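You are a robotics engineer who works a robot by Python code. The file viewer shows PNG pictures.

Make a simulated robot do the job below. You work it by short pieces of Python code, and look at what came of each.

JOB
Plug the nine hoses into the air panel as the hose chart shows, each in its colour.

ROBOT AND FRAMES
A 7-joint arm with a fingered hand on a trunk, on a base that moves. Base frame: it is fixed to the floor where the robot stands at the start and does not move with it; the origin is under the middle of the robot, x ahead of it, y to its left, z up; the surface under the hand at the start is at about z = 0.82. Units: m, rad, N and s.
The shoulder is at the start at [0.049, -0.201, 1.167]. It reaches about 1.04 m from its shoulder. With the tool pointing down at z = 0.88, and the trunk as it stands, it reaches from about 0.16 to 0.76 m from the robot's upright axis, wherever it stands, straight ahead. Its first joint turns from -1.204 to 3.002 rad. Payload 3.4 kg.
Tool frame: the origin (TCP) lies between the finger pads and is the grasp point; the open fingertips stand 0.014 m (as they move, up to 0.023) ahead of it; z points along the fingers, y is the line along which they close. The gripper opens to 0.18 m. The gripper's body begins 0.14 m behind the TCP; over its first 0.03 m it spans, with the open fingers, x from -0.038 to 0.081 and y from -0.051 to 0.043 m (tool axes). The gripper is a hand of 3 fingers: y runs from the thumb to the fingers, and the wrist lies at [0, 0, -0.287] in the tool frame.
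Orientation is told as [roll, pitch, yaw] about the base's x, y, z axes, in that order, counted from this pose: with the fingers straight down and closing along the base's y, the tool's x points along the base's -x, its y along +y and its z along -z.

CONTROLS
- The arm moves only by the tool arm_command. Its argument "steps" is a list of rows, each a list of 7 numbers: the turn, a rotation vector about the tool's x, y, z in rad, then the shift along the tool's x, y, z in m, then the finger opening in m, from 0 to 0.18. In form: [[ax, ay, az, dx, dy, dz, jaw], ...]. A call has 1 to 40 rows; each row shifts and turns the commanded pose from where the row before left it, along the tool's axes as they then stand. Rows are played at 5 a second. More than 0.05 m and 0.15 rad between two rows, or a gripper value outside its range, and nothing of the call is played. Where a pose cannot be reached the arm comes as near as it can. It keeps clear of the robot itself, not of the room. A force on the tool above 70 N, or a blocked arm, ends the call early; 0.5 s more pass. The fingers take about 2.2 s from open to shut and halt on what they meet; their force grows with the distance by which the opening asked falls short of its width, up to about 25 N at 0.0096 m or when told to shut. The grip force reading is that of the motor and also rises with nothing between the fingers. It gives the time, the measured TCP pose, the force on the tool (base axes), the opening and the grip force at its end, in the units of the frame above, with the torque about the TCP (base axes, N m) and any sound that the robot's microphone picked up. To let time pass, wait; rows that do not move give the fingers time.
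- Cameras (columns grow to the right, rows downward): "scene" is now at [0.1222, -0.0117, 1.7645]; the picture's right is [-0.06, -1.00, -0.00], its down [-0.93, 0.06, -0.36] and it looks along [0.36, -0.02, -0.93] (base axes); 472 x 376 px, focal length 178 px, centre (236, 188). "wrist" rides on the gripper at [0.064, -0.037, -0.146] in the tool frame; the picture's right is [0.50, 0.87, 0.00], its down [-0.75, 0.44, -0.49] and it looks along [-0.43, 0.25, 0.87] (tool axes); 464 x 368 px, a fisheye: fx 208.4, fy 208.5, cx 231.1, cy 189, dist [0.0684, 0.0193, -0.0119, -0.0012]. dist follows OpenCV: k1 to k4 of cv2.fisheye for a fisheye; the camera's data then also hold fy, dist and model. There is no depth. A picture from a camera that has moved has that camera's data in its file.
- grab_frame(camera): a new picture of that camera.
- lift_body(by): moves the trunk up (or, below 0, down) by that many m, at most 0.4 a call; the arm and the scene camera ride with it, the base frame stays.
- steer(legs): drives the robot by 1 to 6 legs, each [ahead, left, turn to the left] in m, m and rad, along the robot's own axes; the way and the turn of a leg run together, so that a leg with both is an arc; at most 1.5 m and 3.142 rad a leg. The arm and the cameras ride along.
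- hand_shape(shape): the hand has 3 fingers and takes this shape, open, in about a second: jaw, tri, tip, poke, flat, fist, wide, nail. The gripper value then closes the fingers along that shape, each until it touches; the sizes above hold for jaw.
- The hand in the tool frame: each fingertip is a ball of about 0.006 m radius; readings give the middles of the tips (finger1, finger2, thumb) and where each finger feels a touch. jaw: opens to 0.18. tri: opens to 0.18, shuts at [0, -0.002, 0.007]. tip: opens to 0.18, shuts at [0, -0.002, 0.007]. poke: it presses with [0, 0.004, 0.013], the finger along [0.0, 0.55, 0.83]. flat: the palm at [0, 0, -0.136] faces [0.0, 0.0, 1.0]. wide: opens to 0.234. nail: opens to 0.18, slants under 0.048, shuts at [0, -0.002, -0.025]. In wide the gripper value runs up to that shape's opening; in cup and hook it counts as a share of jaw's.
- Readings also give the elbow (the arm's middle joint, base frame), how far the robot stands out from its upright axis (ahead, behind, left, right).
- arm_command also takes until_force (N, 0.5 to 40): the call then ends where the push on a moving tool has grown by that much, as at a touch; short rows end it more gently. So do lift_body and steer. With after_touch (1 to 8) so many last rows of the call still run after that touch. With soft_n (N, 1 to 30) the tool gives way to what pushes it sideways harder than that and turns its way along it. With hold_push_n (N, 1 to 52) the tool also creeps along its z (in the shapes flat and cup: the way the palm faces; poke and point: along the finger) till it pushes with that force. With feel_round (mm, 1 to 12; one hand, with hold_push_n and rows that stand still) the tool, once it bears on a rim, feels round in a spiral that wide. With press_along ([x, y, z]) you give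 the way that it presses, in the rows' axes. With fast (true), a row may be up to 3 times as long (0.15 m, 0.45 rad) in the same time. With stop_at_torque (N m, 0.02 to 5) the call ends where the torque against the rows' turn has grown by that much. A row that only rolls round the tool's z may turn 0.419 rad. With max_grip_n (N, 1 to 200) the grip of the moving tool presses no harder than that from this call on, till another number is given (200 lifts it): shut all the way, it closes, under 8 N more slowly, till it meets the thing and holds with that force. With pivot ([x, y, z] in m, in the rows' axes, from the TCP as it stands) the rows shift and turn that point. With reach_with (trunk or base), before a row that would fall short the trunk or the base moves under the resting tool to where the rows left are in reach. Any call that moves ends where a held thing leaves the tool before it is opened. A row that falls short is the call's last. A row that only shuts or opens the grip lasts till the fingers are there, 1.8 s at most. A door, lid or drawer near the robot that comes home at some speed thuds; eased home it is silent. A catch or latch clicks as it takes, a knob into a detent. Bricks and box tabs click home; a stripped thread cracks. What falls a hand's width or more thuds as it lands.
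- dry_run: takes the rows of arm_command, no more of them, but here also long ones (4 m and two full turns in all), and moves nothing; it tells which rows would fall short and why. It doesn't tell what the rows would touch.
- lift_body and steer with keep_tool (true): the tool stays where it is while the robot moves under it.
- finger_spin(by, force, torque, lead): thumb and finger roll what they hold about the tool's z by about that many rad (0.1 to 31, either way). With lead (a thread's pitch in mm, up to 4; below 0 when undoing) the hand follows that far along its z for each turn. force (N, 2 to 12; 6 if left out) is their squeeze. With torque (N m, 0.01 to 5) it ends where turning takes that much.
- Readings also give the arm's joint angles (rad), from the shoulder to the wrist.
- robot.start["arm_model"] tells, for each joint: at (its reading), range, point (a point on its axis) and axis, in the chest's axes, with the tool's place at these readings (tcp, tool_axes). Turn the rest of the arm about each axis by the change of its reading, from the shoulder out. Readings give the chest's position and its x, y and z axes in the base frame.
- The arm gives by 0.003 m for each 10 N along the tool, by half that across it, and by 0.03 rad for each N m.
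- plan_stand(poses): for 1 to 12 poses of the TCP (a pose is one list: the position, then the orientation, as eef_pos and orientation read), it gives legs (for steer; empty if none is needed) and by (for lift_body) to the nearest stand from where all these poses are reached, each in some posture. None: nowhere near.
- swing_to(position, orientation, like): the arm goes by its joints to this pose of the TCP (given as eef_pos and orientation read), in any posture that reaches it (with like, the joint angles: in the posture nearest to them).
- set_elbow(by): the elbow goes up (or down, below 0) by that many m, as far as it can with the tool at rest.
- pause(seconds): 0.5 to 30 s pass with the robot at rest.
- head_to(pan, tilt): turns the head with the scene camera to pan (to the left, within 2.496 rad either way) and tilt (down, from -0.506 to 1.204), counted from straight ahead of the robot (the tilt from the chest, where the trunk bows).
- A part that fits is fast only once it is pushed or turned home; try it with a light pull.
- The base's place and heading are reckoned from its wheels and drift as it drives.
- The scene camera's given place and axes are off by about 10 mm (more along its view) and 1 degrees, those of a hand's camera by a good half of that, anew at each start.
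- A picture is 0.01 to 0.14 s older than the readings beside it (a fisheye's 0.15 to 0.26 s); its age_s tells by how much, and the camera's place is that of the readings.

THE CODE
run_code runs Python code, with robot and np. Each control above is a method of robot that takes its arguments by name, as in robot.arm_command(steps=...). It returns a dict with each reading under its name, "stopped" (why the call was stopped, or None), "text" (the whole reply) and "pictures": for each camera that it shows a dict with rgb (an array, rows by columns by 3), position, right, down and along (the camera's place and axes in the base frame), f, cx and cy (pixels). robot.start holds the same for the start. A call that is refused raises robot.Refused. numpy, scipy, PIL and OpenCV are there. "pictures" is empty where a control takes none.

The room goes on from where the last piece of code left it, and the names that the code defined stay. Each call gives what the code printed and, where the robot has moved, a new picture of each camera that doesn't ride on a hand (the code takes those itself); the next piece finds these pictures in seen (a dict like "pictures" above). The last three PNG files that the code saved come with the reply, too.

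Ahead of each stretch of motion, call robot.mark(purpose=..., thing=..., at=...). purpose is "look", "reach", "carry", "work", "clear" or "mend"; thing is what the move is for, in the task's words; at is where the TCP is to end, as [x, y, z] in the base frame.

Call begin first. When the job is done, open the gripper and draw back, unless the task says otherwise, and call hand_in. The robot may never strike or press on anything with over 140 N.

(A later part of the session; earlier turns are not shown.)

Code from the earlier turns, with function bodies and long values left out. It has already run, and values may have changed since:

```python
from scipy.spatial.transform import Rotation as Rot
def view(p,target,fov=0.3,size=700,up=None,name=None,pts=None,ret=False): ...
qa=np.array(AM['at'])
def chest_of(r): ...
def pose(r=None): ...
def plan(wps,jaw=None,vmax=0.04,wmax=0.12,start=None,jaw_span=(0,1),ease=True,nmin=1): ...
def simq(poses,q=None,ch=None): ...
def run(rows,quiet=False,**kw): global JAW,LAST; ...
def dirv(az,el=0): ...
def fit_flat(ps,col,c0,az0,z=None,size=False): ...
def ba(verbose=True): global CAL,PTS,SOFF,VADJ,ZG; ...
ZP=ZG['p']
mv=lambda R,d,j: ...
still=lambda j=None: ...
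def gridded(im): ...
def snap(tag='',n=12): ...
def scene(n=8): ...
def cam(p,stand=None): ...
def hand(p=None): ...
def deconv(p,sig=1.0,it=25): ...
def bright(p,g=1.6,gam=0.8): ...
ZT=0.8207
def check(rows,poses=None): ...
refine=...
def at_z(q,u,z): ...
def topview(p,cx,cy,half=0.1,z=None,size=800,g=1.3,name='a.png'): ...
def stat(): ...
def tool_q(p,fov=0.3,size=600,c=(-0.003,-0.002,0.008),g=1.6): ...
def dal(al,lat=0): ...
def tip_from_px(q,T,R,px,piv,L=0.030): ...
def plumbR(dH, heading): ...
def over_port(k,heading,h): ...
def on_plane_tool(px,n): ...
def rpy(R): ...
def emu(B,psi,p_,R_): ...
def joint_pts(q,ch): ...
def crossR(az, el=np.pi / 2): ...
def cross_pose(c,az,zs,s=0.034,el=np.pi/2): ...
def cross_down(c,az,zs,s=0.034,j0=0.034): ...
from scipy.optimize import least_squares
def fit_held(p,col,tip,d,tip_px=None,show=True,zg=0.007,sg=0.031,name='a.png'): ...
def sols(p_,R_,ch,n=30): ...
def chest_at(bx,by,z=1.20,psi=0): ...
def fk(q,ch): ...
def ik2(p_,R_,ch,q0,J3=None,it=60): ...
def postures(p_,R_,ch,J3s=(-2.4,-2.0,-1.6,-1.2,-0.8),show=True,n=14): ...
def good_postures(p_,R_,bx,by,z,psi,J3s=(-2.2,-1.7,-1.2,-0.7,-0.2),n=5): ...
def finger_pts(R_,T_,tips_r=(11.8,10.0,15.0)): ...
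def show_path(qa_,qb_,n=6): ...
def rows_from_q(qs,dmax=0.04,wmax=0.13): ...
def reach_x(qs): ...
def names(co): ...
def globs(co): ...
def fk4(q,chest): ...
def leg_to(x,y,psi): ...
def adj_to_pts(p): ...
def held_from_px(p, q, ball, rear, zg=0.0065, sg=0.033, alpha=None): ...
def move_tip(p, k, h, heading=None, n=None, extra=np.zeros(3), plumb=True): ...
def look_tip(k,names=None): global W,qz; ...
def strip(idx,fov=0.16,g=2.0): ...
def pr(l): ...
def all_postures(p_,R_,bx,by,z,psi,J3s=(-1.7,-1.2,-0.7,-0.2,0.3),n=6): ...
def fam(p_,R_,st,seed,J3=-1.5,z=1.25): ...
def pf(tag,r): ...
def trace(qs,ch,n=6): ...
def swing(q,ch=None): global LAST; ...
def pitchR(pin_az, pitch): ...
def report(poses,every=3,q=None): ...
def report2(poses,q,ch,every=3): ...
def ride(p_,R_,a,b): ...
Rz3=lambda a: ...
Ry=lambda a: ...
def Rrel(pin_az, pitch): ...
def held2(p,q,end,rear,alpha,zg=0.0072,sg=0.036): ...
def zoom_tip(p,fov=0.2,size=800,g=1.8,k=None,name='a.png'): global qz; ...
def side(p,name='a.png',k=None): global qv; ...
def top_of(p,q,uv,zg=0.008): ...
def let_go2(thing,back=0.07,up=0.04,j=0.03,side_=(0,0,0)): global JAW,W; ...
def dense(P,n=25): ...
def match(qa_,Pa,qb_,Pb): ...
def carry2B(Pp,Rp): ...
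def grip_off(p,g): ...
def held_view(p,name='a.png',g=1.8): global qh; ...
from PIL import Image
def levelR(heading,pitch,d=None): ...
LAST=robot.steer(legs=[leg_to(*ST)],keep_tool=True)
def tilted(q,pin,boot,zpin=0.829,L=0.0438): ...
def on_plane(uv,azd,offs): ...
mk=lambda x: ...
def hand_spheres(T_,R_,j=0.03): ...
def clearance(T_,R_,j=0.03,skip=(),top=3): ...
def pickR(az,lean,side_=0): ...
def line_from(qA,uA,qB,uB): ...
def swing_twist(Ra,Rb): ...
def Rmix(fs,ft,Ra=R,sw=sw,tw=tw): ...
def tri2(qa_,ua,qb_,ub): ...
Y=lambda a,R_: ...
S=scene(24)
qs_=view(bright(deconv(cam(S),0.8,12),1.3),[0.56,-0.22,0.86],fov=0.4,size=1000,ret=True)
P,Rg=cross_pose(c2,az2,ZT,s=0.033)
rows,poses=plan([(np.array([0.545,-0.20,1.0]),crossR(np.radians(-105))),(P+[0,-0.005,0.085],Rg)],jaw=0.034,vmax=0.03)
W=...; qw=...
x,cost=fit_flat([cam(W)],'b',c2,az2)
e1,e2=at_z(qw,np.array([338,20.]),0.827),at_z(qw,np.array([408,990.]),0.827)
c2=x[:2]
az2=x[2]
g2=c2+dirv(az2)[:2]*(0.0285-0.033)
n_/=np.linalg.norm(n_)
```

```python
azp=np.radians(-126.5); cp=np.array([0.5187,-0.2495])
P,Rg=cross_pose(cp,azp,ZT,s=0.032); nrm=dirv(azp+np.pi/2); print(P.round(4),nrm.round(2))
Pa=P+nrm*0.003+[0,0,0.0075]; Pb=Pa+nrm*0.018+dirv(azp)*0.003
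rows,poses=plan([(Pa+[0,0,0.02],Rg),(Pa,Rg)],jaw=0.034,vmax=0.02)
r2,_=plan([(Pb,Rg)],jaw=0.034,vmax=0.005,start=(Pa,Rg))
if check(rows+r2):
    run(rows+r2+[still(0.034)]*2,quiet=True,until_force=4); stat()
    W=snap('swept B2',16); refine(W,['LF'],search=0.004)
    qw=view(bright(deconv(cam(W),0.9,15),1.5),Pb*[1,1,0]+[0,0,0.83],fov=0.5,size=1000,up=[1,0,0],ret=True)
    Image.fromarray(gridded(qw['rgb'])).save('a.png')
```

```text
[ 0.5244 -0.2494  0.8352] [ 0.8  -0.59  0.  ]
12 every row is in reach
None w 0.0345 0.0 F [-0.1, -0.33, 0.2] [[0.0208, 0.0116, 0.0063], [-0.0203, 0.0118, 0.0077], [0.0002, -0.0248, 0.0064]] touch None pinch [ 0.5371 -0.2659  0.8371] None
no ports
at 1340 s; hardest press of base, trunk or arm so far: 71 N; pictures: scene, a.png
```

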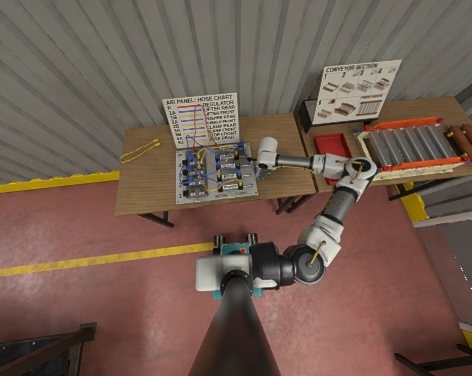

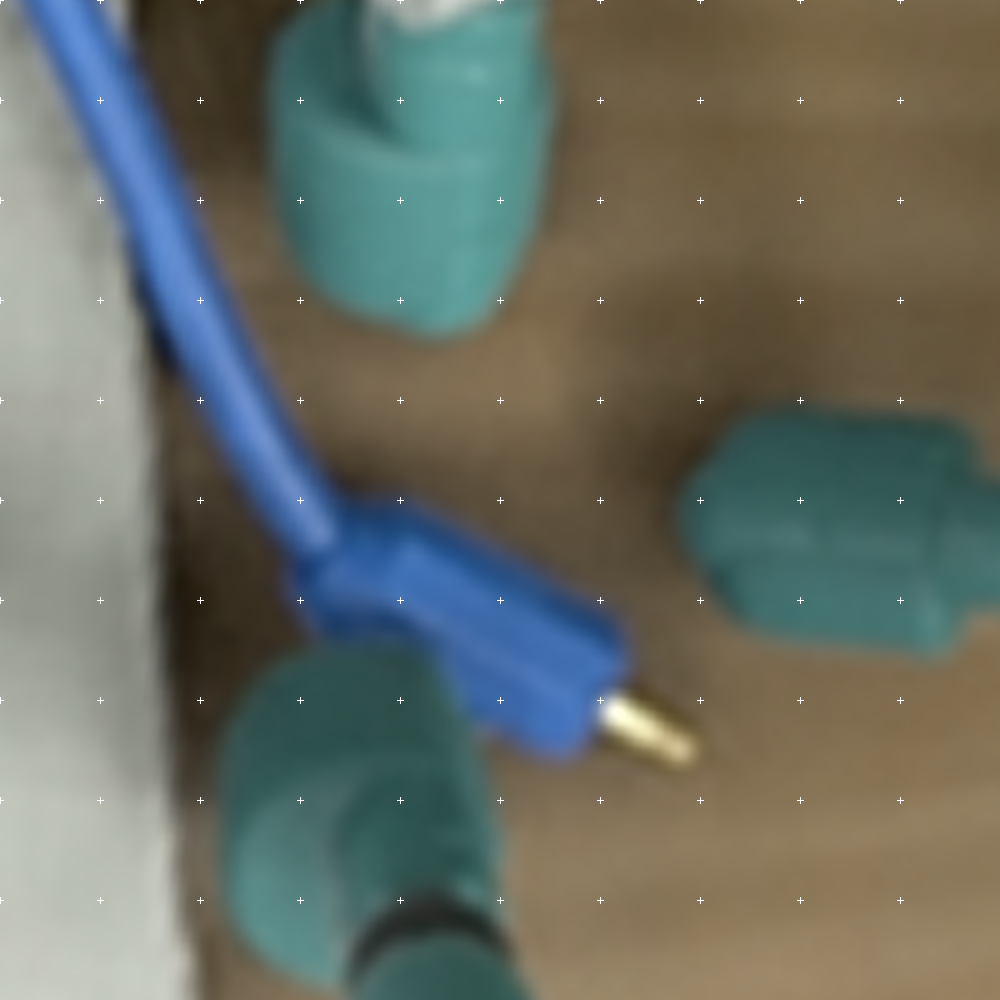

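```python
a=at_z(qw,np.array([690,750.]),ZP); b=at_z(qw,np.array([310,553.]),ZP); print(a.round(4),b.round(4),np.linalg.norm(a-b).round(4),np.degrees(np.arctan2(*(a-b)[1::-1])).round(1))
x,cost=fit_flat([cam(W)],'b',(a+(b-a)*0.65)[:2],np.arctan2(*(a-b)[1::-1])); print(x[:2].round(4),np.degrees(x[2]).round(1),round(cost,1),'by hand',(a+(b-a)/np.linalg.norm(a-b)*0.0285).round(4))
P,Rg=cross_pose(x[:2],x[2],ZT,s=0.033); print(P.round(4),pose()[0])
th=(P+Rg@[0,-0.0195,0.007])[:2]; print('thumb from edge',(th-e1[:2])@n_)
```

```text
[ 0.5138 -0.2865  0.8277] [ 0.5348 -0.246   0.8277] 0.0456 -117.4
[ 0.5285 -0.2615] -123.6 18.5 by hand [ 0.5269 -0.2612  0.8277]
[ 0.5348 -0.2603  0.8352] [ 0.5389 -0.2651  0.8434]
thumb from edge 0.0170272514744511
at 1340 s; hardest press of base, trunk or arm so far: 71 N; pictures: none, as the robot has not moved
```

```python
cp=np.array([0.5277,-0.2613]); azp=np.radians(-119)
P,Rg=cross_pose(cp,azp,ZT,s=0.033)
rows,poses=plan([(P+[0,0,0.003],Rg)],jaw=0.029,vmax=0.005,wmax=0.05)
rows=rows+[mv(Rg,[0,0,-0.0015],0.029)]*2
run(rows+[still(0.029)]*2,quiet=True,until_force=4); stat(); print(LAST['eef_pos'],P.round(4))
W=snap('down B2',16); qa=None if False else qa
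qd=tool_q(W)
Image.fromarray(np.hstack([gridded(t[0]['rgb']) for t in (qd,qb5,qc5)])).save('a.png')
```

```text
None w 0.028 0.1 F [0.21, -0.25, 0.77] [[0.0186, 0.0107, 0.0073], [-0.0181, 0.0104, 0.007], [-0.0005, -0.0197, 0.0083]] touch [[0.0191, 0.0103, 0.0146], None, None] pinch [ 0.5331 -0.2582  0.8284] None
[0.5348, -0.2572, 0.8347] [ 0.5338 -0.2595  0.8352]
at 1342 s; hardest press of base, trunk or arm so far: 71 N; pictures: scene, a.png
```

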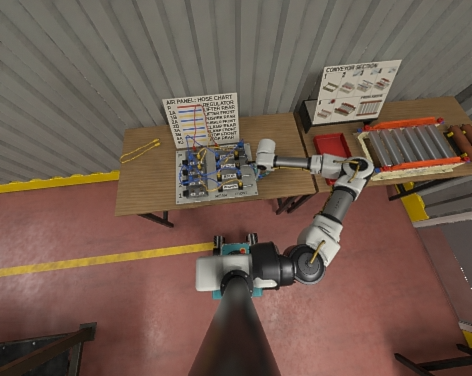

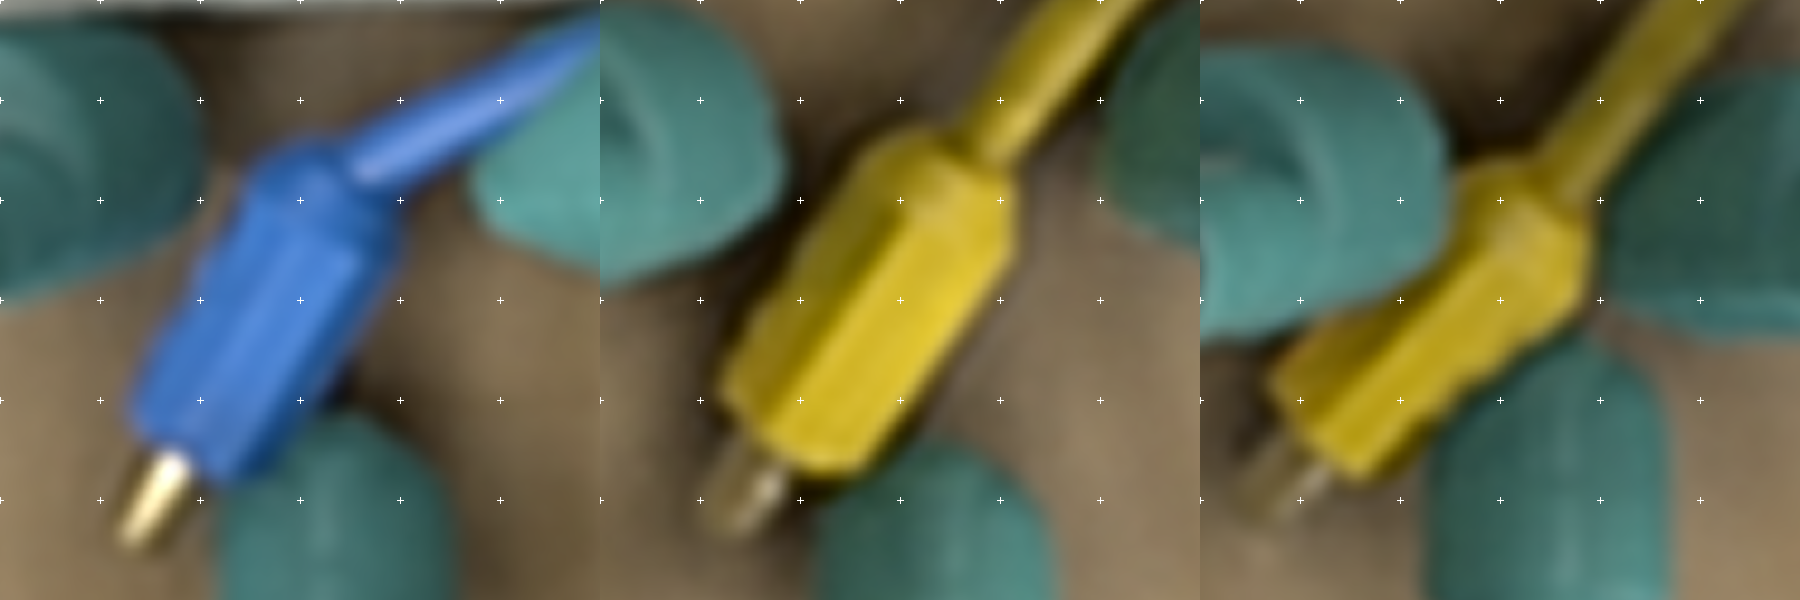

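```python
rows=[[0,0,0,-0.0008,-0.0003,-0.0008,0.026],[0,0,0,-0.0006,-0.0003,-0.0005,0.022],[0,0,0,0,0,0,0.017],[0,0,0,0,0,0,0.013]]+[[0,0,0,0,0,0,0.009]]*3
run(rows,quiet=True,max_grip_n=10); stat(); print(LAST['eef_pos'])
W=snap('closed B2',24); qe=tool_q(W)
Image.fromarray(np.hstack([gridded(t[0]['rgb']) for t in (qd,qe,qc5)])).save('a.png')
```

```text
None w 0.0181 10.0 F [-0.1, 0.17, -0.02] [[0.0036, 0.005, 0.0055], [-0.0059, 0.0063, 0.0047], [0.0003, -0.015, 0.0059]] touch [[0.0037, 0.0039, 0.0063], [-0.0062, 0.0041, 0.006], [-0.0003, -0.0114, 0.006]] pinch [ 0.5308 -0.2595  0.8299] None
[0.5325, -0.2585, 0.8362]
at 1344 s; hardest press of base, trunk or arm so far: 71 N; pictures: scene, a.png
```

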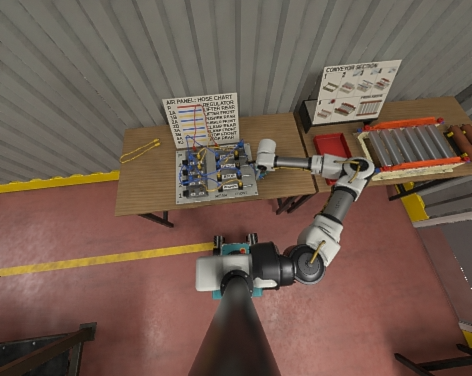

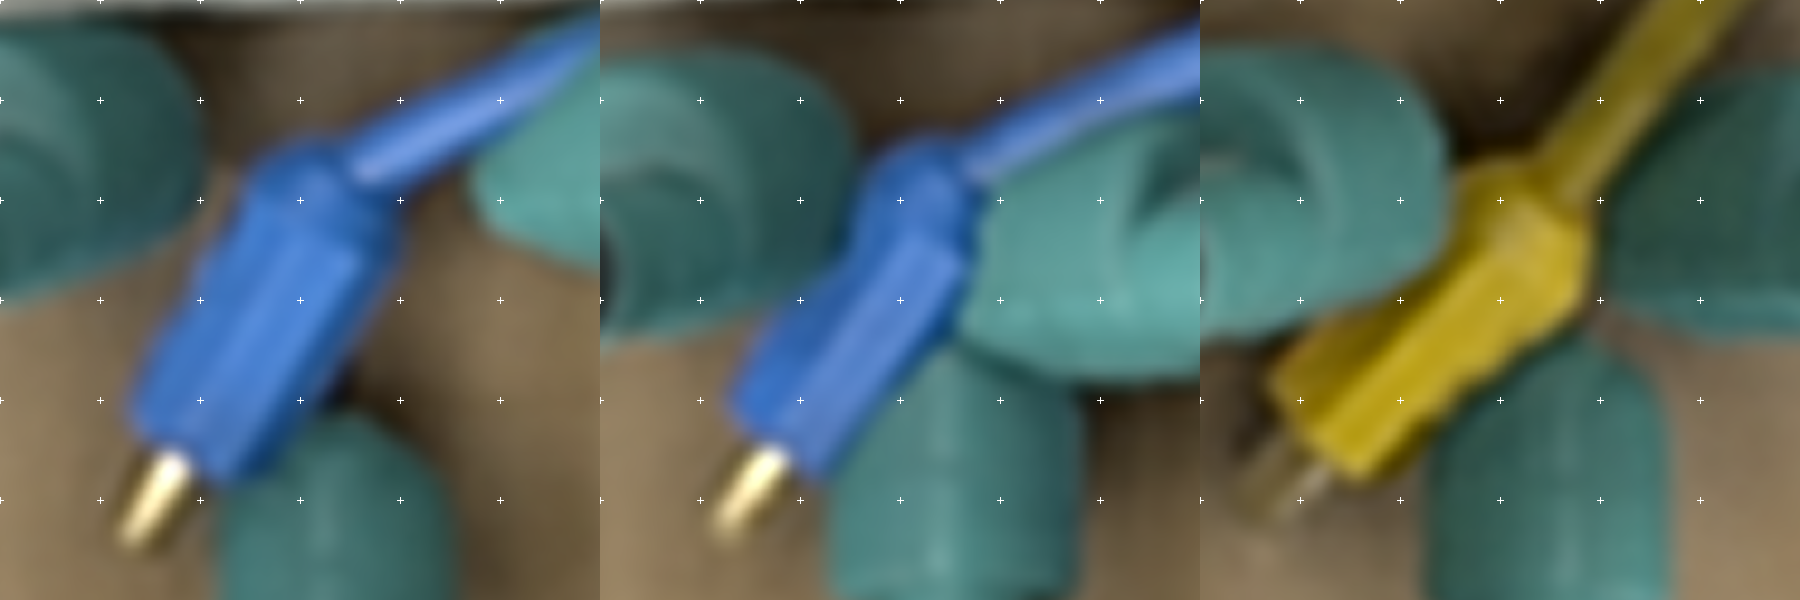

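```python
PORT='1A'
Th,Rh=hand(W); a=at_z(qe[0],np.array([128,527.]),ZP); b=at_z(qe[0],np.array([372,172.]),ZP)
tipH=Rh.T@(a-Th); dH=Rh.T@(a-b)/np.linalg.norm(a-b); print((tipH*1000).round(1),dH.round(3),np.linalg.norm(a-b))
for hd in (-10,5,20,35):
    R_=plumbR(dH,np.radians(hd)); print(hd,clearance(np.array(PTS['1A'])+[0,0,-0.0135]-R_@tipH,R_,0.015,skip=('1A',)))
for st,hd in (((-0.22,0.35),10),((-0.22,0.5),10),((-0.22,0.6),20),((-0.22,0.2),25),((-0.25,0.45),25)):
    P_,R_=over_port('1A',np.radians(hd),0.0)
    g=good_postures(P_,R_,st[0],st[1],1.25,0.0,J3s=(-2.1,-1.4,-0.8),n=9)
    print(st,hd)
    for o in g[:6]: print('  ',o[0],o[1].tolist(),o[2].tolist(),o[3].tolist())
```

```text
[-33.4  -3.8   9.2] [-1.    -0.029  0.003] 0.0441899078411992
-10 [(9.3, 'valve1', 'f2d'), (25.0, '1B', 'f2d'), (49.1, 'valve2', 'f2d')]
5 [(7.5, 'valve1', 'f2d'), (21.7, '1B', 'f2d'), (46.6, 'valve2', 'f2d')]
20 [(4.7, 'valve1', 'f2d'), (15.6, '1B', 'f2d'), (44.0, 'valve2', 'f2d')]
35 [(-0.4, 'valve1', 'f2d'), (7.2, '1B', 'f2d'), (41.6, 'valve2', 'f2d')]
(-0.22, 0.35) 10
   0.46 [1.34, 0.97, -2.1, 2.06, 2.34, 1.19, 0.58] [0.04, -0.15, 1.17] [0.14, 0.15, 1.01]
   0.46 [0.32, 0.97, -0.8, 2.06, 2.33, 0.67, 0.09] [-0.1, -0.15, 1.03] [0.15, 0.1, 1.03]
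   0.45 [0.78, 1.06, -1.4, 2.06, 2.29, 0.92, 0.34] [-0.04, -0.17, 1.1] [0.14, 0.13, 1.02]
(-0.22, 0.5) 10
   0.57 [0.74, 1.28, -1.4, 1.94, 2.02, 0.76, 0.75] [-0.09, -0.06, 1.15] [0.14, 0.16, 0.99]
   0.57 [0.26, 1.21, -0.8, 1.94, 2.01, 0.58, 0.64] [-0.13, -0.05, 1.11] [0.14, 0.15, 1.0]
   0.47 [1.32, 1.23, -2.1, 1.94, 2.06, 0.95, 0.87] [-0.05, -0.05, 1.19] [0.14, 0.17, 0.98]
(-0.22, 0.6) 20
   0.93 [0.2, 1.25, -0.8, 1.59, 1.08, 0.58, 1.63] [-0.14, 0.05, 1.12] [0.13, 0.14, 0.91]
   0.91 [0.67, 1.33, -1.4, 1.61, 1.3, 0.72, 1.53] [-0.11, 0.04, 1.16] [0.13, 0.14, 0.92]
   0.64 [0.8, 1.31, -1.4, 1.24, -2.22, -0.76, -1.08] [-0.1, 0.04, 1.16] [0.2, -0.05, 0.97]
   0.47 [1.29, 1.27, -2.1, 1.22, -1.95, -0.9, -1.18] [-0.06, 0.05, 1.19] [0.2, -0.06, 0.96]
   0.47 [1.25, 1.31, -2.1, 1.61, 1.47, 0.86, 1.49] [-0.08, 0.04, 1.19] [0.13, 0.14, 0.92]
   0.36 [0.37, 1.27, -0.8, 1.28, -2.5, -0.64, -0.95] [-0.12, 0.04, 1.13] [0.2, -0.04, 0.98]
(-0.22, 0.2) 25
   0.5 [0.82, 0.88, -1.4, 2.02, 2.29, 0.73, 0.25] [0.0, -0.27, 1.07] [0.16, 0.04, 1.02]
   0.47 [1.35, 0.77, -2.1, 2.01, 2.31, 1.08, 0.57] [0.09, -0.24, 1.16] [0.15, 0.07, 1.01]
   0.38 [0.38, 0.77, -0.8, 1.99, 2.48, 0.42, -0.17] [-0.07, -0.25, 0.98] [0.18, -0.0, 1.02]
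(-0.25, 0.45) 25
   0.77 [0.84, 1.18, -1.4, 1.4, -2.09, -0.6, -1.34] [-0.09, -0.09, 1.13] [0.22, -0.08, 0.94]
   0.74 [0.31, 1.1, -0.8, 1.78, 1.35, 0.35, 1.21] [-0.15, -0.08, 1.07] [0.13, 0.11, 0.95]
   0.73 [0.77, 1.2, -1.4, 1.78, 1.57, 0.57, 1.16] [-0.1, -0.09, 1.13] [0.13, 0.11, 0.96]
   0.47 [1.32, 1.16, -2.1, 1.78, 1.72, 0.8, 1.18] [-0.05, -0.09, 1.19] [0.13, 0.11, 0.95]
   0.47 [1.31, 1.13, -2.1, 1.38, -1.77, -0.81, -1.45] [-0.04, -0.08, 1.18] [0.22, -0.08, 0.93]
   0.36 [0.44, 1.12, -0.8, 1.46, -2.5, -0.42, -1.1] [-0.13, -0.08, 1.09] [0.22, -0.07, 0.97]
at 1344 s; hardest press of base, trunk or arm so far: 71 N; pictures: none, as the robot has not moved
```

```python
T,R=pose(); azn=np.degrees(np.arctan2((R@dH)[1],(R@dH)[0])); print(azn)
wA=[(T+[0.003,0,0.04],R),(np.array([0.56,-0.275,1.02]),pitchR(azn,15)),(np.array([0.58,-0.285,1.16]),pitchR(azn-3,42))]
rowsA,posesA=plan(wA,vmax=0.035); report(posesA)
qe_=simq(posesA)[-1][0]
ST2=(-0.22,0.33,0.0); ch2=chest_at(ST2[0],ST2[1],1.25,0)
Pe=posesA[-1][0]+[ST2[0]-0.015,ST2[1]+0.087,0]; Re=posesA[-1][1]
P_,R_=over_port('1A',np.radians(12),0.04)
wB=[(np.array([0.335,0.15,1.08]),pitchR(-138,66)),(np.array([0.345,0.15,1.0]),pitchR(-158,85)),(P_+[-0.03,0,0.005],R_),(P_,R_)]
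rowsB,posesB=plan(wB,vmax=0.03,start=(Pe,Re)); report2(posesB,qe_,ch2,every=2)
```

```text
-121.05114585303497
0 tcp [0.53, -0.26, 0.85] q [1.59, 0.82, -1.88, 2.03, 1.42, -1.3, 1.75] e0.000 el [0.33, -0.55, 1.24] fe [0.43, -0.22, 1.13] w [0.53, -0.26, 1.08]
3 tcp [0.54, -0.26, 0.94] q [1.63, 0.93, -1.69, 2.1, 1.52, -1.37, 1.69] e0.000 el [0.3, -0.58, 1.25] fe [0.43, -0.25, 1.22] w [0.53, -0.28, 1.17]
6 tcp [0.56, -0.28, 1.03] q [1.69, 1.06, -1.53, 2.11, 1.66, -1.36, 1.58] e0.000 el [0.26, -0.61, 1.27] fe [0.42, -0.29, 1.3] w [0.53, -0.33, 1.25]
9 tcp [0.58, -0.28, 1.12] q [1.7, 1.23, -1.36, 2.14, 1.79, -1.2, 1.49] e0.000 el [0.2, -0.64, 1.27] fe [0.4, -0.36, 1.36] w [0.5, -0.39, 1.31]
11 tcp [0.58, -0.28, 1.16] q [1.68, 1.28, -1.29, 2.14, 1.85, -1.13, 1.46] e0.000 el [0.18, -0.65, 1.27] fe [0.39, -0.38, 1.38] w [0.49, -0.41, 1.33]
0 tcp [0.34, 0.13, 1.15] q [1.65, 1.32, -1.28, 2.17, 1.83, -1.07, 1.46] e0.000 el [-0.06, -0.23, 1.27] fe [0.14, 0.04, 1.37] w [0.25, 0.0, 1.32]
2 tcp [0.34, 0.14, 1.12] q [1.49, 1.45, -1.33, 2.35, 1.59, -0.73, 1.6] e0.000 el [-0.11, -0.24, 1.25] fe [0.1, 0.04, 1.28] w [0.21, 0.0, 1.26]
4 tcp [0.34, 0.15, 1.08] q [1.23, 1.53, -1.46, 2.42, 0.86, -0.31, 2.09] e0.000 el [-0.15, -0.25, 1.24] fe [0.06, 0.03, 1.15] w [0.18, 0.01, 1.18]
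6 tcp [0.34, 0.15, 1.04] q [0.04, 1.37, -0.54, 2.29, -0.34, -0.26, 3.0] e0.001 el [-0.16, -0.24, 1.16] fe [0.07, -0.01, 1.02] w [0.15, 0.03, 1.11]
8 tcp [0.34, 0.15, 1.01] q [-0.21, 0.85, -0.32, 2.27, -0.34, -0.33, 2.56] e0.000 el [-0.22, -0.15, 0.99] fe [0.05, 0.08, 0.95] w [0.13, 0.06, 1.03]
10 tcp [0.38, 0.14, 0.97] q [-0.19, 0.47, -0.26, 2.12, -0.36, -0.27, 2.28] e0.000 el [-0.24, -0.04, 0.91] fe [0.08, 0.14, 0.91] w [0.15, 0.08, 0.98]
12 tcp [0.42, 0.14, 0.96] q [-0.09, 0.31, -0.24, 1.98, -0.31, -0.24, 2.11] e0.000 el [-0.21, 0.02, 0.88] fe [0.12, 0.17, 0.9] w [0.2, 0.09, 0.96]
13 tcp [0.43, 0.14, 0.95] q [-0.07, 0.3, -0.24, 1.96, -0.26, -0.24, 2.06] e0.000 el [-0.2, 0.03, 0.88] fe [0.13, 0.17, 0.9] w [0.21, 0.09, 0.96]
at 1344 s; hardest press of base, trunk or arm so far: 71 N; pictures: none, as the robot has not moved
```

```python
for st_ in ((-0.22,0.33,0.0),(-0.24,0.40,0.0)):
    ch2=chest_at(st_[0],st_[1],1.25,0)
    qs0=fam(np.array([0.345,0.127,1.16]),Re,st_,qe_,-1.35)[0]
    qF=fam(P_+[-0.05,0.003,0.03],R_,st_,np.array([0.8,1.1,-1.4,2.1,2.2,0.9,0.4]),-1.4)[0]; print(qs0.round(2),qF.round(2))
    trace([qs0,qF],ch2,n=8)
```

```text
[ 1.74  1.3  -1.35  2.13  1.88 -1.12  1.42] [ 0.85  1.18 -1.4   2.32  2.44  0.97  0.21]
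  tcp [0.35 0.19 1.15] z [ 0.36  0.72 -0.6 ] w [0.27 0.02 1.29] fe [0.16 0.05 1.34] el [-0.05 -0.23  1.26] cam [0.28 0.14 1.29]
  tcp [0.35 0.24 1.14] z [ 0.37  0.83 -0.42] w [0.27 0.04 1.24] fe [0.16 0.06 1.3 ] el [-0.05 -0.22  1.25] cam [0.28 0.15 1.26]
  tcp [0.36 0.26 1.14] z [ 0.43  0.87 -0.24] w [0.26 0.06 1.19] fe [0.16 0.07 1.27] el [-0.04 -0.22  1.23] cam [0.27 0.17 1.23]
  tcp [0.37 0.27 1.13] z [ 0.52  0.85 -0.08] w [0.25 0.07 1.15] fe [0.16 0.07 1.23] el [-0.04 -0.22  1.21] cam [0.27 0.17 1.21]
  tcp [0.39 0.26 1.12] z [0.64 0.76 0.04] w [0.24 0.08 1.11] fe [0.15 0.08 1.19] el [-0.04 -0.22  1.19] cam [0.26 0.17 1.17]
  tcp [0.4  0.23 1.09] z [0.78 0.62 0.09] w [0.22 0.09 1.07] fe [0.14 0.09 1.16] el [-0.05 -0.22  1.17] cam [0.26 0.17 1.14]
  tcp [0.4  0.19 1.04] z [0.9  0.43 0.08] w [0.19 0.09 1.02] fe [0.12 0.1  1.12] el [-0.05 -0.21  1.15] cam [0.25 0.16 1.09]
  tcp [0.38 0.14 0.99] z [ 0.98  0.21 -0.  ] w [0.16 0.09 0.99] fe [0.1  0.11 1.09] el [-0.06 -0.21  1.14] cam [0.23 0.15 1.05]
[ 1.74  1.33 -1.35  1.96  1.97 -1.19  1.21] [ 0.86  1.3  -1.4   2.24  2.36  0.83  0.38]
  tcp [0.36 0.18 1.14] z [ 0.41  0.67 -0.62] w [0.27 0.02 1.28] fe [0.17 0.06 1.35] el [-0.09 -0.16  1.26] cam [0.29 0.13 1.28]
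  tcp [0.38 0.21 1.13] z [ 0.46  0.75 -0.47] w [0.27 0.04 1.24] fe [0.18 0.07 1.31] el [-0.09 -0.16  1.25] cam [0.29 0.15 1.25]
  tcp [0.39 0.24 1.12] z [ 0.53  0.79 -0.32] w [0.27 0.06 1.19] fe [0.17 0.08 1.27] el [-0.09 -0.16  1.23] cam [0.29 0.16 1.22]
  tcp [0.4  0.25 1.1 ] z [ 0.62  0.76 -0.18] w [0.26 0.07 1.15] fe [0.17 0.09 1.23] el [-0.09 -0.16  1.22] cam [0.29 0.17 1.19]
  tcp [0.41 0.24 1.09] z [ 0.72  0.69 -0.08] w [0.24 0.08 1.1 ] fe [0.15 0.1  1.19] el [-0.09 -0.16  1.21] cam [0.28 0.17 1.16]
  tcp [0.41 0.22 1.06] z [ 0.82  0.57 -0.01] w [0.22 0.09 1.06] fe [0.14 0.11 1.15] el [-0.09 -0.16  1.19] cam [0.27 0.17 1.12]
  tcp [0.4  0.18 1.03] z [0.91 0.4  0.02] w [0.19 0.09 1.02] fe [0.12 0.12 1.12] el [-0.1  -0.16  1.18] cam [0.25 0.16 1.09]
  tcp [0.38 0.14 0.99] z [ 0.98  0.21 -0.  ] w [0.16 0.09 0.99] fe [0.09 0.12 1.09] el [-0.11 -0.16  1.17] cam [0.23 0.15 1.05]
at 1344 s; hardest press of base, trunk or arm so far: 71 N; pictures: none, as the robot has not moved
```

```python
ch=chest_of(LAST); st1=(0.0149,-0.0868,0.01)
wA=[(T+[0.003,0,0.04],R),(np.array([0.555,-0.285,1.0]),pitchR(azn,12))]
rowsA,posesA=plan(wA,vmax=0.035); qA_=simq(posesA)[-1][0]; print(qA_.round(2))
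for PLv,hd,pt in (([0.60,-0.28,1.17],20,0),([0.60,-0.28,1.17],15,10)):
    RLv=Rot.from_rotvec(dirv(np.radians(hd+90))*np.radians(pt)).as_matrix()@plumbR(dH,np.radians(hd))
    r=fam(np.array(PLv),RLv,st1,np.array([1.2,1.3,-1.4,2.3,2.4,0.8,0.4]),-1.4); print(r[0].round(2),r[1])
    trace([qA_,r[0]],ch,n=8)
    Pe=np.array(PLv)+[-0.235,0.417,0]
    rowsB,posesB=plan([(np.array([0.35,0.145,1.05]),RLv),(P_+[-0.06,0,0.015],R_),(P_,R_)],vmax=0.03,start=(Pe,RLv)); report2(posesB,r[0],chest_at(-0.22,0.33,1.25,0),every=3)
```

```text
[ 1.68  1.03 -1.57  2.1   1.62 -1.4   1.59]
[ 1.39  1.48 -1.4   2.5   2.86  0.68 -0.01] 0.08017824626611023
  tcp [ 0.53 -0.21  1.01] z [ 0.09  0.47 -0.88] w [ 0.51 -0.32  1.21] fe [ 0.41 -0.3   1.28] el [ 0.25 -0.61  1.26] cam [ 0.51 -0.22  1.17]
  tcp [ 0.52 -0.16  1.04] z [ 0.1  0.7 -0.7] w [ 0.49 -0.32  1.2 ] fe [ 0.4  -0.31  1.28] el [ 0.23 -0.63  1.25] cam [ 0.48 -0.21  1.19]
  tcp [ 0.51 -0.12  1.09] z [ 0.16  0.86 -0.48] w [ 0.48 -0.32  1.2 ] fe [ 0.38 -0.32  1.28] el [ 0.21 -0.64  1.25] cam [ 0.46 -0.21  1.21]
  tcp [ 0.52 -0.11  1.14] z [ 0.28  0.93 -0.25] w [ 0.46 -0.33  1.2 ] fe [ 0.37 -0.34  1.28] el [ 0.19 -0.64  1.24] cam [ 0.45 -0.22  1.24]
  tcp [ 0.54 -0.13  1.19] z [ 0.44  0.9  -0.04] w [ 0.44 -0.33  1.2 ] fe [ 0.35 -0.35  1.28] el [ 0.17 -0.65  1.24] cam [ 0.44 -0.23  1.25]
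  tcp [ 0.57 -0.16  1.22] z [0.62 0.78 0.1 ] w [ 0.43 -0.34  1.19] fe [ 0.34 -0.36  1.28] el [ 0.15 -0.66  1.24] cam [ 0.44 -0.25  1.26]
  tcp [ 0.59 -0.22  1.23] z [0.79 0.59 0.16] w [ 0.41 -0.36  1.19] fe [ 0.33 -0.37  1.28] el [ 0.13 -0.67  1.24] cam [ 0.44 -0.27  1.26]
  tcp [ 0.6  -0.29  1.21] z [0.93 0.35 0.14] w [ 0.39 -0.37  1.18] fe [ 0.31 -0.38  1.28] el [ 0.11 -0.67  1.24] cam [ 0.44 -0.3   1.25]
0 tcp [0.36, 0.14, 1.16] q [1.51, 1.46, -1.56, 2.51, 2.86, 0.7, 0.03] e0.082 el [-0.12, -0.25, 1.25] fe [0.08, 0.05, 1.27] w [0.15, 0.06, 1.17]
3 tcp [0.35, 0.14, 1.09] q [1.36, 1.41, -1.67, 2.51, 2.67, 0.8, 0.21] e0.000 el [-0.1, -0.24, 1.23] fe [0.07, 0.07, 1.2] w [0.13, 0.06, 1.09]
6 tcp [0.36, 0.14, 1.01] q [1.1, 1.29, -1.67, 2.42, 2.41, 0.95, 0.3] e0.000 el [-0.07, -0.23, 1.18] fe [0.07, 0.09, 1.12] w [0.13, 0.08, 1.01]
9 tcp [0.41, 0.14, 0.96] q [0.97, 1.13, -1.58, 2.22, 2.38, 0.99, 0.31] e0.000 el [-0.03, -0.2, 1.14] fe [0.12, 0.11, 1.06] w [0.18, 0.09, 0.96]
11 tcp [0.43, 0.14, 0.95] q [0.96, 1.09, -1.52, 2.14, 2.4, 0.93, 0.31] e0.000 el [-0.02, -0.19, 1.13] fe [0.15, 0.11, 1.06] w [0.21, 0.09, 0.96]
[ 1.64  1.48 -1.4   2.51  2.86  1.   -0.33] 0.32406089852046904
  tcp [ 0.54 -0.21  1.03] z [ 0.13  0.5  -0.86] w [ 0.51 -0.32  1.23] fe [ 0.41 -0.3   1.29] el [ 0.25 -0.61  1.27] cam [ 0.51 -0.21  1.19]
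  tcp [ 0.54 -0.14  1.09] z [ 0.18  0.75 -0.64] w [ 0.5  -0.32  1.24] fe [ 0.39 -0.31  1.3 ] el [ 0.23 -0.63  1.26] cam [ 0.48 -0.21  1.23]
  tcp [ 0.54 -0.11  1.16] z [ 0.27  0.89 -0.37] w [ 0.48 -0.32  1.25] fe [ 0.38 -0.32  1.31] el [ 0.21 -0.64  1.26] cam [ 0.46 -0.21  1.26]
  tcp [ 0.56 -0.11  1.24] z [ 0.39  0.92 -0.08] w [ 0.47 -0.32  1.26] fe [ 0.36 -0.33  1.32] el [ 0.19 -0.64  1.26] cam [ 0.45 -0.22  1.3 ]
  tcp [ 0.58 -0.14  1.31] z [0.54 0.83 0.18] w [ 0.45 -0.34  1.27] fe [ 0.34 -0.35  1.33] el [ 0.17 -0.65  1.26] cam [ 0.44 -0.24  1.32]
  tcp [ 0.59 -0.2   1.36] z [0.69 0.63 0.36] w [ 0.43 -0.35  1.27] fe [ 0.33 -0.36  1.34] el [ 0.15 -0.66  1.26] cam [ 0.44 -0.26  1.34]
  tcp [ 0.61 -0.28  1.38] z [0.82 0.36 0.44] w [ 0.42 -0.37  1.27] fe [ 0.31 -0.37  1.34] el [ 0.13 -0.66  1.26] cam [ 0.45 -0.29  1.35]
  tcp [ 0.6  -0.37  1.37] z [0.9  0.05 0.43] w [ 0.39 -0.39  1.27] fe [ 0.3  -0.37  1.35] el [ 0.11 -0.67  1.26] cam [ 0.45 -0.32  1.34]
0 tcp [0.36, 0.14, 1.16] q [1.71, 1.45, -1.52, 2.51, 2.86, 0.98, -0.28] e0.415 el [-0.11, -0.24, 1.26] fe [0.07, 0.06, 1.33] w [0.16, 0.05, 1.26]
3 tcp [0.35, 0.14, 1.09] q [2.03, 1.3, -2.21, 2.51, 2.86, 0.95, 0.11] e0.126 el [-0.07, -0.23, 1.29] fe [0.09, 0.09, 1.25] w [0.15, 0.08, 1.14]
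6 tcp [0.36, 0.14, 1.01] q [1.55, 1.22, -2.07, 2.46, 2.64, 1.07, 0.28] e0.000 el [-0.03, -0.22, 1.23] fe [0.08, 0.11, 1.14] w [0.13, 0.09, 1.04]
9 tcp [0.41, 0.14, 0.96] q [1.18, 1.1, -1.82, 2.22, 2.37, 1.07, 0.39] e0.000 el [-0.01, -0.2, 1.16] fe [0.12, 0.12, 1.06] w [0.18, 0.09, 0.96]
11 tcp [0.43, 0.14, 0.95] q [1.11, 1.08, -1.7, 2.14, 2.4, 1.0, 0.37] e0.000 el [-0.01, -0.19, 1.15] fe [0.14, 0.12, 1.06] w [0.21, 0.09, 0.96]
at 1344 s; hardest press of base, trunk or arm so far: 71 N; pictures: none, as the robot has not moved
```

```python
wA=[(T+[0.003,0,0.04],R),(np.array([0.585,-0.30,0.99]),pitchR(azn,12))]
rowsA,posesA=plan(wA,vmax=0.035); qA_=simq(posesA)[-1][0]; print(qA_.round(2))
for PLv,hd,pt in (([0.67,-0.27,1.16],22,0),([0.67,-0.27,1.16],15,-5)):
    RLv=Rot.from_rotvec(dirv(np.radians(hd+90))*np.radians(pt)).as_matrix()@plumbR(dH,np.radians(hd))
    r=fam(np.array(PLv),RLv,st1,np.array([1.2,1.3,-1.4,2.3,2.4,0.8,0.4]),-1.5); print(r[0].round(2),r[1])
    trace([qA_,r[0]],ch,n=8)
    Pe=np.array(PLv)+[-0.305,0.40,0]
    rowsB,posesB=plan([(np.array([0.35,0.145,1.05]),RLv),(P_+[-0.06,0,0.015],R_),(P_,R_)],vmax=0.03,start=(Pe,RLv)); report2(posesB,r[0],chest_at(-0.29,0.313,1.25,0),every=3)
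```

```text
[ 1.65  1.   -1.58  1.99  1.62 -1.39  1.51]
[ 1.47  1.33 -1.5   2.29  2.86  0.58  0.01] 0.06485413165511023
  tcp [ 0.57 -0.23  1.  ] z [ 0.1   0.45 -0.89] w [ 0.55 -0.34  1.2 ] fe [ 0.45 -0.3   1.27] el [ 0.27 -0.6   1.26] cam [ 0.54 -0.23  1.16]
  tcp [ 0.57 -0.17  1.03] z [ 0.13  0.68 -0.72] w [ 0.54 -0.33  1.2 ] fe [ 0.44 -0.31  1.27] el [ 0.25 -0.61  1.25] cam [ 0.52 -0.22  1.18]
  tcp [ 0.57 -0.14  1.07] z [ 0.2   0.83 -0.52] w [ 0.52 -0.33  1.19] fe [ 0.43 -0.32  1.27] el [ 0.24 -0.62  1.25] cam [ 0.51 -0.22  1.2 ]
  tcp [ 0.58 -0.12  1.12] z [ 0.31  0.9  -0.3 ] w [ 0.51 -0.33  1.19] fe [ 0.42 -0.33  1.27] el [ 0.23 -0.63  1.24] cam [ 0.5  -0.22  1.22]
  tcp [ 0.61 -0.13  1.16] z [ 0.46  0.88 -0.1 ] w [ 0.5  -0.34  1.18] fe [ 0.41 -0.34  1.27] el [ 0.21 -0.64  1.24] cam [ 0.5  -0.23  1.23]
  tcp [ 0.63 -0.16  1.19] z [0.63 0.78 0.04] w [ 0.49 -0.35  1.18] fe [ 0.41 -0.36  1.27] el [ 0.2  -0.64  1.24] cam [ 0.5  -0.25  1.24]
  tcp [ 0.66 -0.22  1.2 ] z [0.79 0.6  0.11] w [ 0.47 -0.36  1.18] fe [ 0.4  -0.37  1.27] el [ 0.18 -0.65  1.24] cam [ 0.51 -0.27  1.24]
  tcp [ 0.67 -0.28  1.19] z [0.92 0.38 0.1 ] w [ 0.46 -0.37  1.17] fe [ 0.39 -0.38  1.27] el [ 0.17 -0.65  1.24] cam [ 0.51 -0.3   1.23]
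0 tcp [0.36, 0.13, 1.15] q [1.68, 1.3, -1.76, 2.3, 2.86, 0.63, 0.15] e0.037 el [-0.13, -0.24, 1.26] fe [0.09, 0.04, 1.26] w [0.15, 0.04, 1.15]
3 tcp [0.35, 0.14, 1.07] q [1.48, 1.24, -1.79, 2.31, 2.64, 0.74, 0.3] e0.000 el [-0.11, -0.24, 1.23] fe [0.07, 0.07, 1.18] w [0.13, 0.06, 1.08]
6 tcp [0.36, 0.14, 0.99] q [1.21, 1.11, -1.72, 2.2, 2.47, 0.94, 0.34] e0.000 el [-0.08, -0.21, 1.17] fe [0.07, 0.1, 1.1] w [0.14, 0.08, 0.99]
9 tcp [0.42, 0.14, 0.96] q [1.1, 0.97, -1.6, 1.97, 2.46, 0.9, 0.34] e0.000 el [-0.05, -0.18, 1.13] fe [0.14, 0.12, 1.06] w [0.2, 0.09, 0.96]
10 tcp [0.43, 0.14, 0.95] q [1.08, 0.95, -1.57, 1.94, 2.46, 0.88, 0.33] e0.000 el [-0.04, -0.18, 1.13] fe [0.15, 0.12, 1.06] w [0.21, 0.09, 0.96]
[ 1.39  1.26 -1.5   2.35  2.85  0.85  0.11] 1.8510159568318127e-05
  tcp [ 0.57 -0.22  1.  ] z [ 0.11  0.47 -0.87] w [ 0.55 -0.33  1.2 ] fe [ 0.45 -0.3   1.27] el [ 0.27 -0.6   1.26] cam [ 0.54 -0.22  1.16]
  tcp [ 0.56 -0.15  1.03] z [ 0.13  0.71 -0.69] w [ 0.53 -0.32  1.19] fe [ 0.44 -0.3   1.26] el [ 0.26 -0.61  1.25] cam [ 0.52 -0.2   1.18]
  tcp [ 0.57 -0.11  1.08] z [ 0.21  0.87 -0.45] w [ 0.52 -0.31  1.18] fe [ 0.43 -0.31  1.26] el [ 0.25 -0.62  1.24] cam [ 0.51 -0.2   1.2 ]
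  tcp [ 0.58 -0.09  1.12] z [ 0.33  0.92 -0.22] w [ 0.51 -0.31  1.17] fe [ 0.42 -0.31  1.26] el [ 0.24 -0.62  1.24] cam [ 0.5  -0.2   1.22]
  tcp [ 0.61 -0.11  1.17] z [ 0.5   0.87 -0.02] w [ 0.49 -0.31  1.17] fe [ 0.41 -0.32  1.26] el [ 0.23 -0.63  1.23] cam [ 0.5  -0.21  1.23]
  tcp [ 0.64 -0.15  1.19] z [0.68 0.72 0.11] w [ 0.48 -0.32  1.16] fe [ 0.4  -0.33  1.25] el [ 0.21 -0.63  1.23] cam [ 0.5  -0.23  1.23]
  tcp [ 0.66 -0.21  1.19] z [0.85 0.51 0.14] w [ 0.46 -0.33  1.15] fe [ 0.39 -0.33  1.25] el [ 0.2  -0.64  1.22] cam [ 0.51 -0.25  1.23]
  tcp [ 0.67 -0.28  1.16] z [0.96 0.25 0.09] w [ 0.44 -0.34  1.14] fe [ 0.38 -0.34  1.24] el [ 0.19 -0.64  1.22] cam [ 0.51 -0.28  1.21]
0 tcp [0.36, 0.13, 1.15] q [1.39, 1.24, -1.52, 2.35, 2.82, 0.86, 0.13] e0.000 el [-0.11, -0.24, 1.22] fe [0.07, 0.07, 1.23] w [0.14, 0.07, 1.13]
3 tcp [0.35, 0.14, 1.07] q [1.2, 1.17, -1.57, 2.33, 2.55, 0.95, 0.23] e0.000 el [-0.1, -0.23, 1.18] fe [0.06, 0.1, 1.16] w [0.13, 0.08, 1.06]
6 tcp [0.36, 0.14, 0.99] q [1.04, 1.09, -1.55, 2.2, 2.44, 0.96, 0.27] e0.000 el [-0.09, -0.21, 1.14] fe [0.07, 0.11, 1.09] w [0.14, 0.09, 0.98]
9 tcp [0.42, 0.14, 0.96] q [1.01, 0.97, -1.49, 1.97, 2.46, 0.86, 0.29] e0.000 el [-0.06, -0.18, 1.12] fe [0.14, 0.11, 1.06] w [0.2, 0.09, 0.96]
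10 tcp [0.43, 0.14, 0.95] q [1.01, 0.96, -1.47, 1.94, 2.47, 0.84, 0.29] e0.000 el [-0.05, -0.18, 1.12] fe [0.15, 0.11, 1.06] w [0.21, 0.09, 0.96]
at 1344 s; hardest press of base, trunk or arm so far: 71 N; pictures: none, as the robot has not moved
```

```python
robot.mark(purpose='carry',thing='blue hose plug for valve port 1A',at=[0.435,0.14,0.915])
wA=[(T+[0.003,0,0.04],R),(np.array([0.58,-0.29,0.98]),pitchR(azn,15)),(np.array([0.63,-0.29,1.08]),pitchR(azn-8,45))]
rowsA,posesA=plan(wA,vmax=0.035); report(posesA)
hd,pt=10,-5; PLv=np.array([0.67,-0.27,1.15])
RLv=Rot.from_rotvec(dirv(np.radians(hd+90))*np.radians(pt)).as_matrix()@plumbR(dH,np.radians(hd))
r=fam(PLv,RLv,st1,np.array([1.2,1.3,-1.4,2.3,2.4,0.8,0.4]),-1.5); print(r[0].round(2),r[1])
if check(rowsA,posesA):
    run(rowsA,quiet=True); stat(); print(LAST['joint angles'])
    trace([np.array(LAST['joint angles']),r[0]],chest_of(LAST),n=6)
    W=snap('lifted B2',8)
    Image.fromarray(np.clip(bright(W,1.3)['rgb'],0,255).astype(np.uint8)).resize((1160,920),Image.BICUBIC).save('b.png')
```

```text
0 tcp [0.53, -0.26, 0.85] q [1.59, 0.82, -1.88, 2.03, 1.42, -1.3, 1.75] e0.000 el [0.33, -0.55, 1.24] fe [0.43, -0.22, 1.13] w [0.53, -0.26, 1.08]
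3 tcp [0.55, -0.27, 0.93] q [1.61, 0.94, -1.69, 2.07, 1.51, -1.35, 1.65] e0.000 el [0.3, -0.58, 1.25] fe [0.44, -0.26, 1.21] w [0.54, -0.3, 1.16]
6 tcp [0.59, -0.29, 1.0] q [1.61, 1.08, -1.53, 2.05, 1.6, -1.26, 1.51] e0.000 el [0.25, -0.61, 1.25] fe [0.44, -0.31, 1.27] w [0.55, -0.36, 1.22]
9 tcp [0.62, -0.29, 1.06] q [1.54, 1.22, -1.39, 2.08, 1.64, -1.02, 1.49] e0.000 el [0.21, -0.64, 1.25] fe [0.43, -0.36, 1.29] w [0.53, -0.4, 1.24]
11 tcp [0.63, -0.29, 1.08] q [1.49, 1.26, -1.34, 2.09, 1.65, -0.91, 1.48] e0.000 el [0.19, -0.64, 1.24] fe [0.42, -0.37, 1.29] w [0.53, -0.42, 1.24]
[ 1.36  1.2  -1.5   2.36  2.84  1.01  0.08] 3.196328605230971e-05
12 every row is in reach | model: end [ 1.49  1.26 -1.34  2.09  1.65 -0.91  1.48] err 0.0000
None w 0.0183 9.9 F [0.0, 0.0, 0.1] [[0.0056, 0.0044, 0.0052], [-0.0066, 0.003, 0.0047], [0.0003, -0.0159, 0.0053]] touch [[0.005, 0.0019, 0.0059], [-0.0055, 0.0016, 0.0048], [0.0003, -0.012, 0.0064]] pinch [ 0.6317 -0.2874  1.074 ] None
[1.707, 1.26, -1.602, 2.11, 1.662, -0.833, 1.492]
  tcp [ 0.62 -0.2   1.12] z [ 0.44  0.77 -0.47] w [ 0.51 -0.38  1.23] fe [ 0.41 -0.36  1.28] el [ 0.2  -0.65  1.26] cam [ 0.53 -0.27  1.24]
  tcp [ 0.61 -0.16  1.17] z [ 0.48  0.86 -0.19] w [ 0.5  -0.36  1.21] fe [ 0.4  -0.35  1.27] el [ 0.2  -0.64  1.25] cam [ 0.52 -0.25  1.26]
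  tcp [ 0.63 -0.15  1.21] z [0.58 0.82 0.05] w [ 0.49 -0.34  1.2 ] fe [ 0.39 -0.34  1.27] el [ 0.2  -0.64  1.25] cam [ 0.51 -0.25  1.26]
  tcp [ 0.65 -0.18  1.22] z [0.73 0.66 0.19] w [ 0.48 -0.33  1.18] fe [ 0.38 -0.33  1.26] el [ 0.21 -0.64  1.24] cam [ 0.51 -0.25  1.26]
  tcp [ 0.66 -0.22  1.21] z [0.88 0.43 0.2 ] w [ 0.46 -0.32  1.16] fe [ 0.38 -0.33  1.25] el [ 0.21 -0.64  1.23] cam [ 0.51 -0.26  1.24]
  tcp [ 0.67 -0.28  1.16] z [0.98 0.17 0.09] w [ 0.44 -0.32  1.14] fe [ 0.37 -0.32  1.24] el [ 0.21 -0.64  1.22] cam [ 0.51 -0.27  1.21]
at 1347 s; hardest press of base, trunk or arm so far: 71 N; pictures: scene, b.png
```

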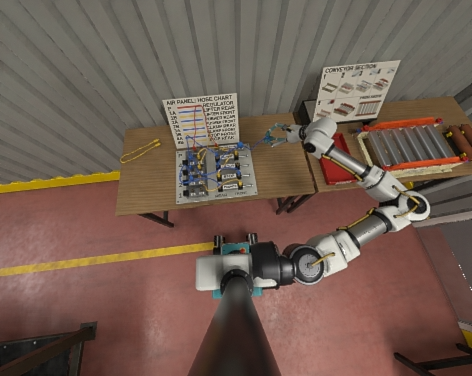

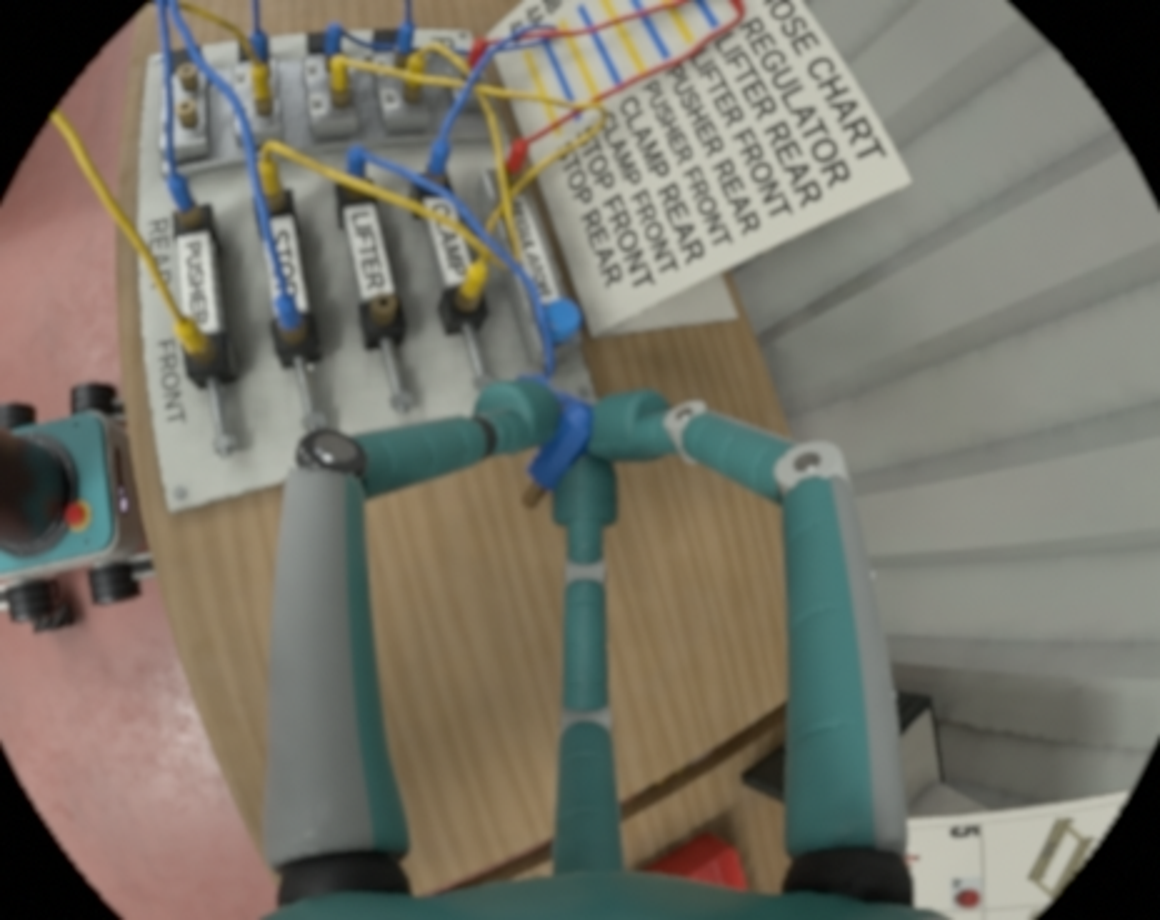

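```python
ch=chest_of(LAST)
def q_for(Pt,q,ch):
    q=np.array(q,float)
    def f(x):
        qq=q.copy(); qq[[0,1,3]]=x; return fk(qq,ch)[0][7]-Pt
    q[[0,1,3]]=least_squares(f,q[[0,1,3]]).x; return q
qT=q_for(PLv,[1.3,1.2,-1.55,2.3,2.6,0.85,0.3],ch); Rt=fk(qT,ch)[2]; print(qT.round(2),Rt[:,2].round(2),(Rt@dH).round(2))
trace([np.array(LAST['joint angles']),qT],ch,n=5)
swing(qT); stat()
W=snap('level B2',8)
Image.fromarray(np.clip(bright(W,1.3)['rgb'],0,255).astype(np.uint8)).resize((1160,920),Image.BICUBIC).save('b.png')
```

```text
[ 1.33  1.22 -1.55  2.32  2.6   0.85  0.3 ] [0.94 0.29 0.16] [ 0.14  0.08 -0.99]
  tcp [ 0.62 -0.2   1.11] z [ 0.45  0.77 -0.46] w [ 0.51 -0.38  1.22] fe [ 0.41 -0.36  1.27] el [ 0.19 -0.65  1.26] cam [ 0.53 -0.27  1.24]
  tcp [ 0.62 -0.16  1.15] z [ 0.5   0.85 -0.17] w [ 0.5  -0.36  1.19] fe [ 0.4  -0.35  1.26] el [ 0.2  -0.64  1.25] cam [ 0.52 -0.26  1.24]
  tcp [ 0.64 -0.17  1.18] z [0.63 0.77 0.06] w [ 0.49 -0.35  1.17] fe [ 0.39 -0.34  1.24] el [ 0.2  -0.64  1.24] cam [ 0.51 -0.26  1.24]
  tcp [ 0.66 -0.21  1.19] z [0.8  0.57 0.18] w [ 0.47 -0.34  1.14] fe [ 0.38 -0.34  1.22] el [ 0.2  -0.64  1.22] cam [ 0.51 -0.27  1.22]
  tcp [ 0.67 -0.27  1.15] z [0.94 0.29 0.16] w [ 0.45 -0.34  1.11] fe [ 0.37 -0.33  1.21] el [ 0.2  -0.64  1.21] cam [ 0.51 -0.28  1.19]
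Traceback (most recent call last):
  File "code669", line 9, in <module>
    swing(qT); stat()
    ~~~~~^^^^
  File "code531", line 6, in swing
    LAST=robot.swing_to(position=[float(v) for v in P[7]],orientation=[float(v) for v in rpy(Rt)],like=[float(v) for v in q]); print(LAST['stopped'],LAST['eef_pos'],LAST['joint angles'],LAST['elbow'])
Refused: it found no way there; nothing moved
at 1347 s; hardest press of base, trunk or arm so far: 71 N; pictures: scene
```

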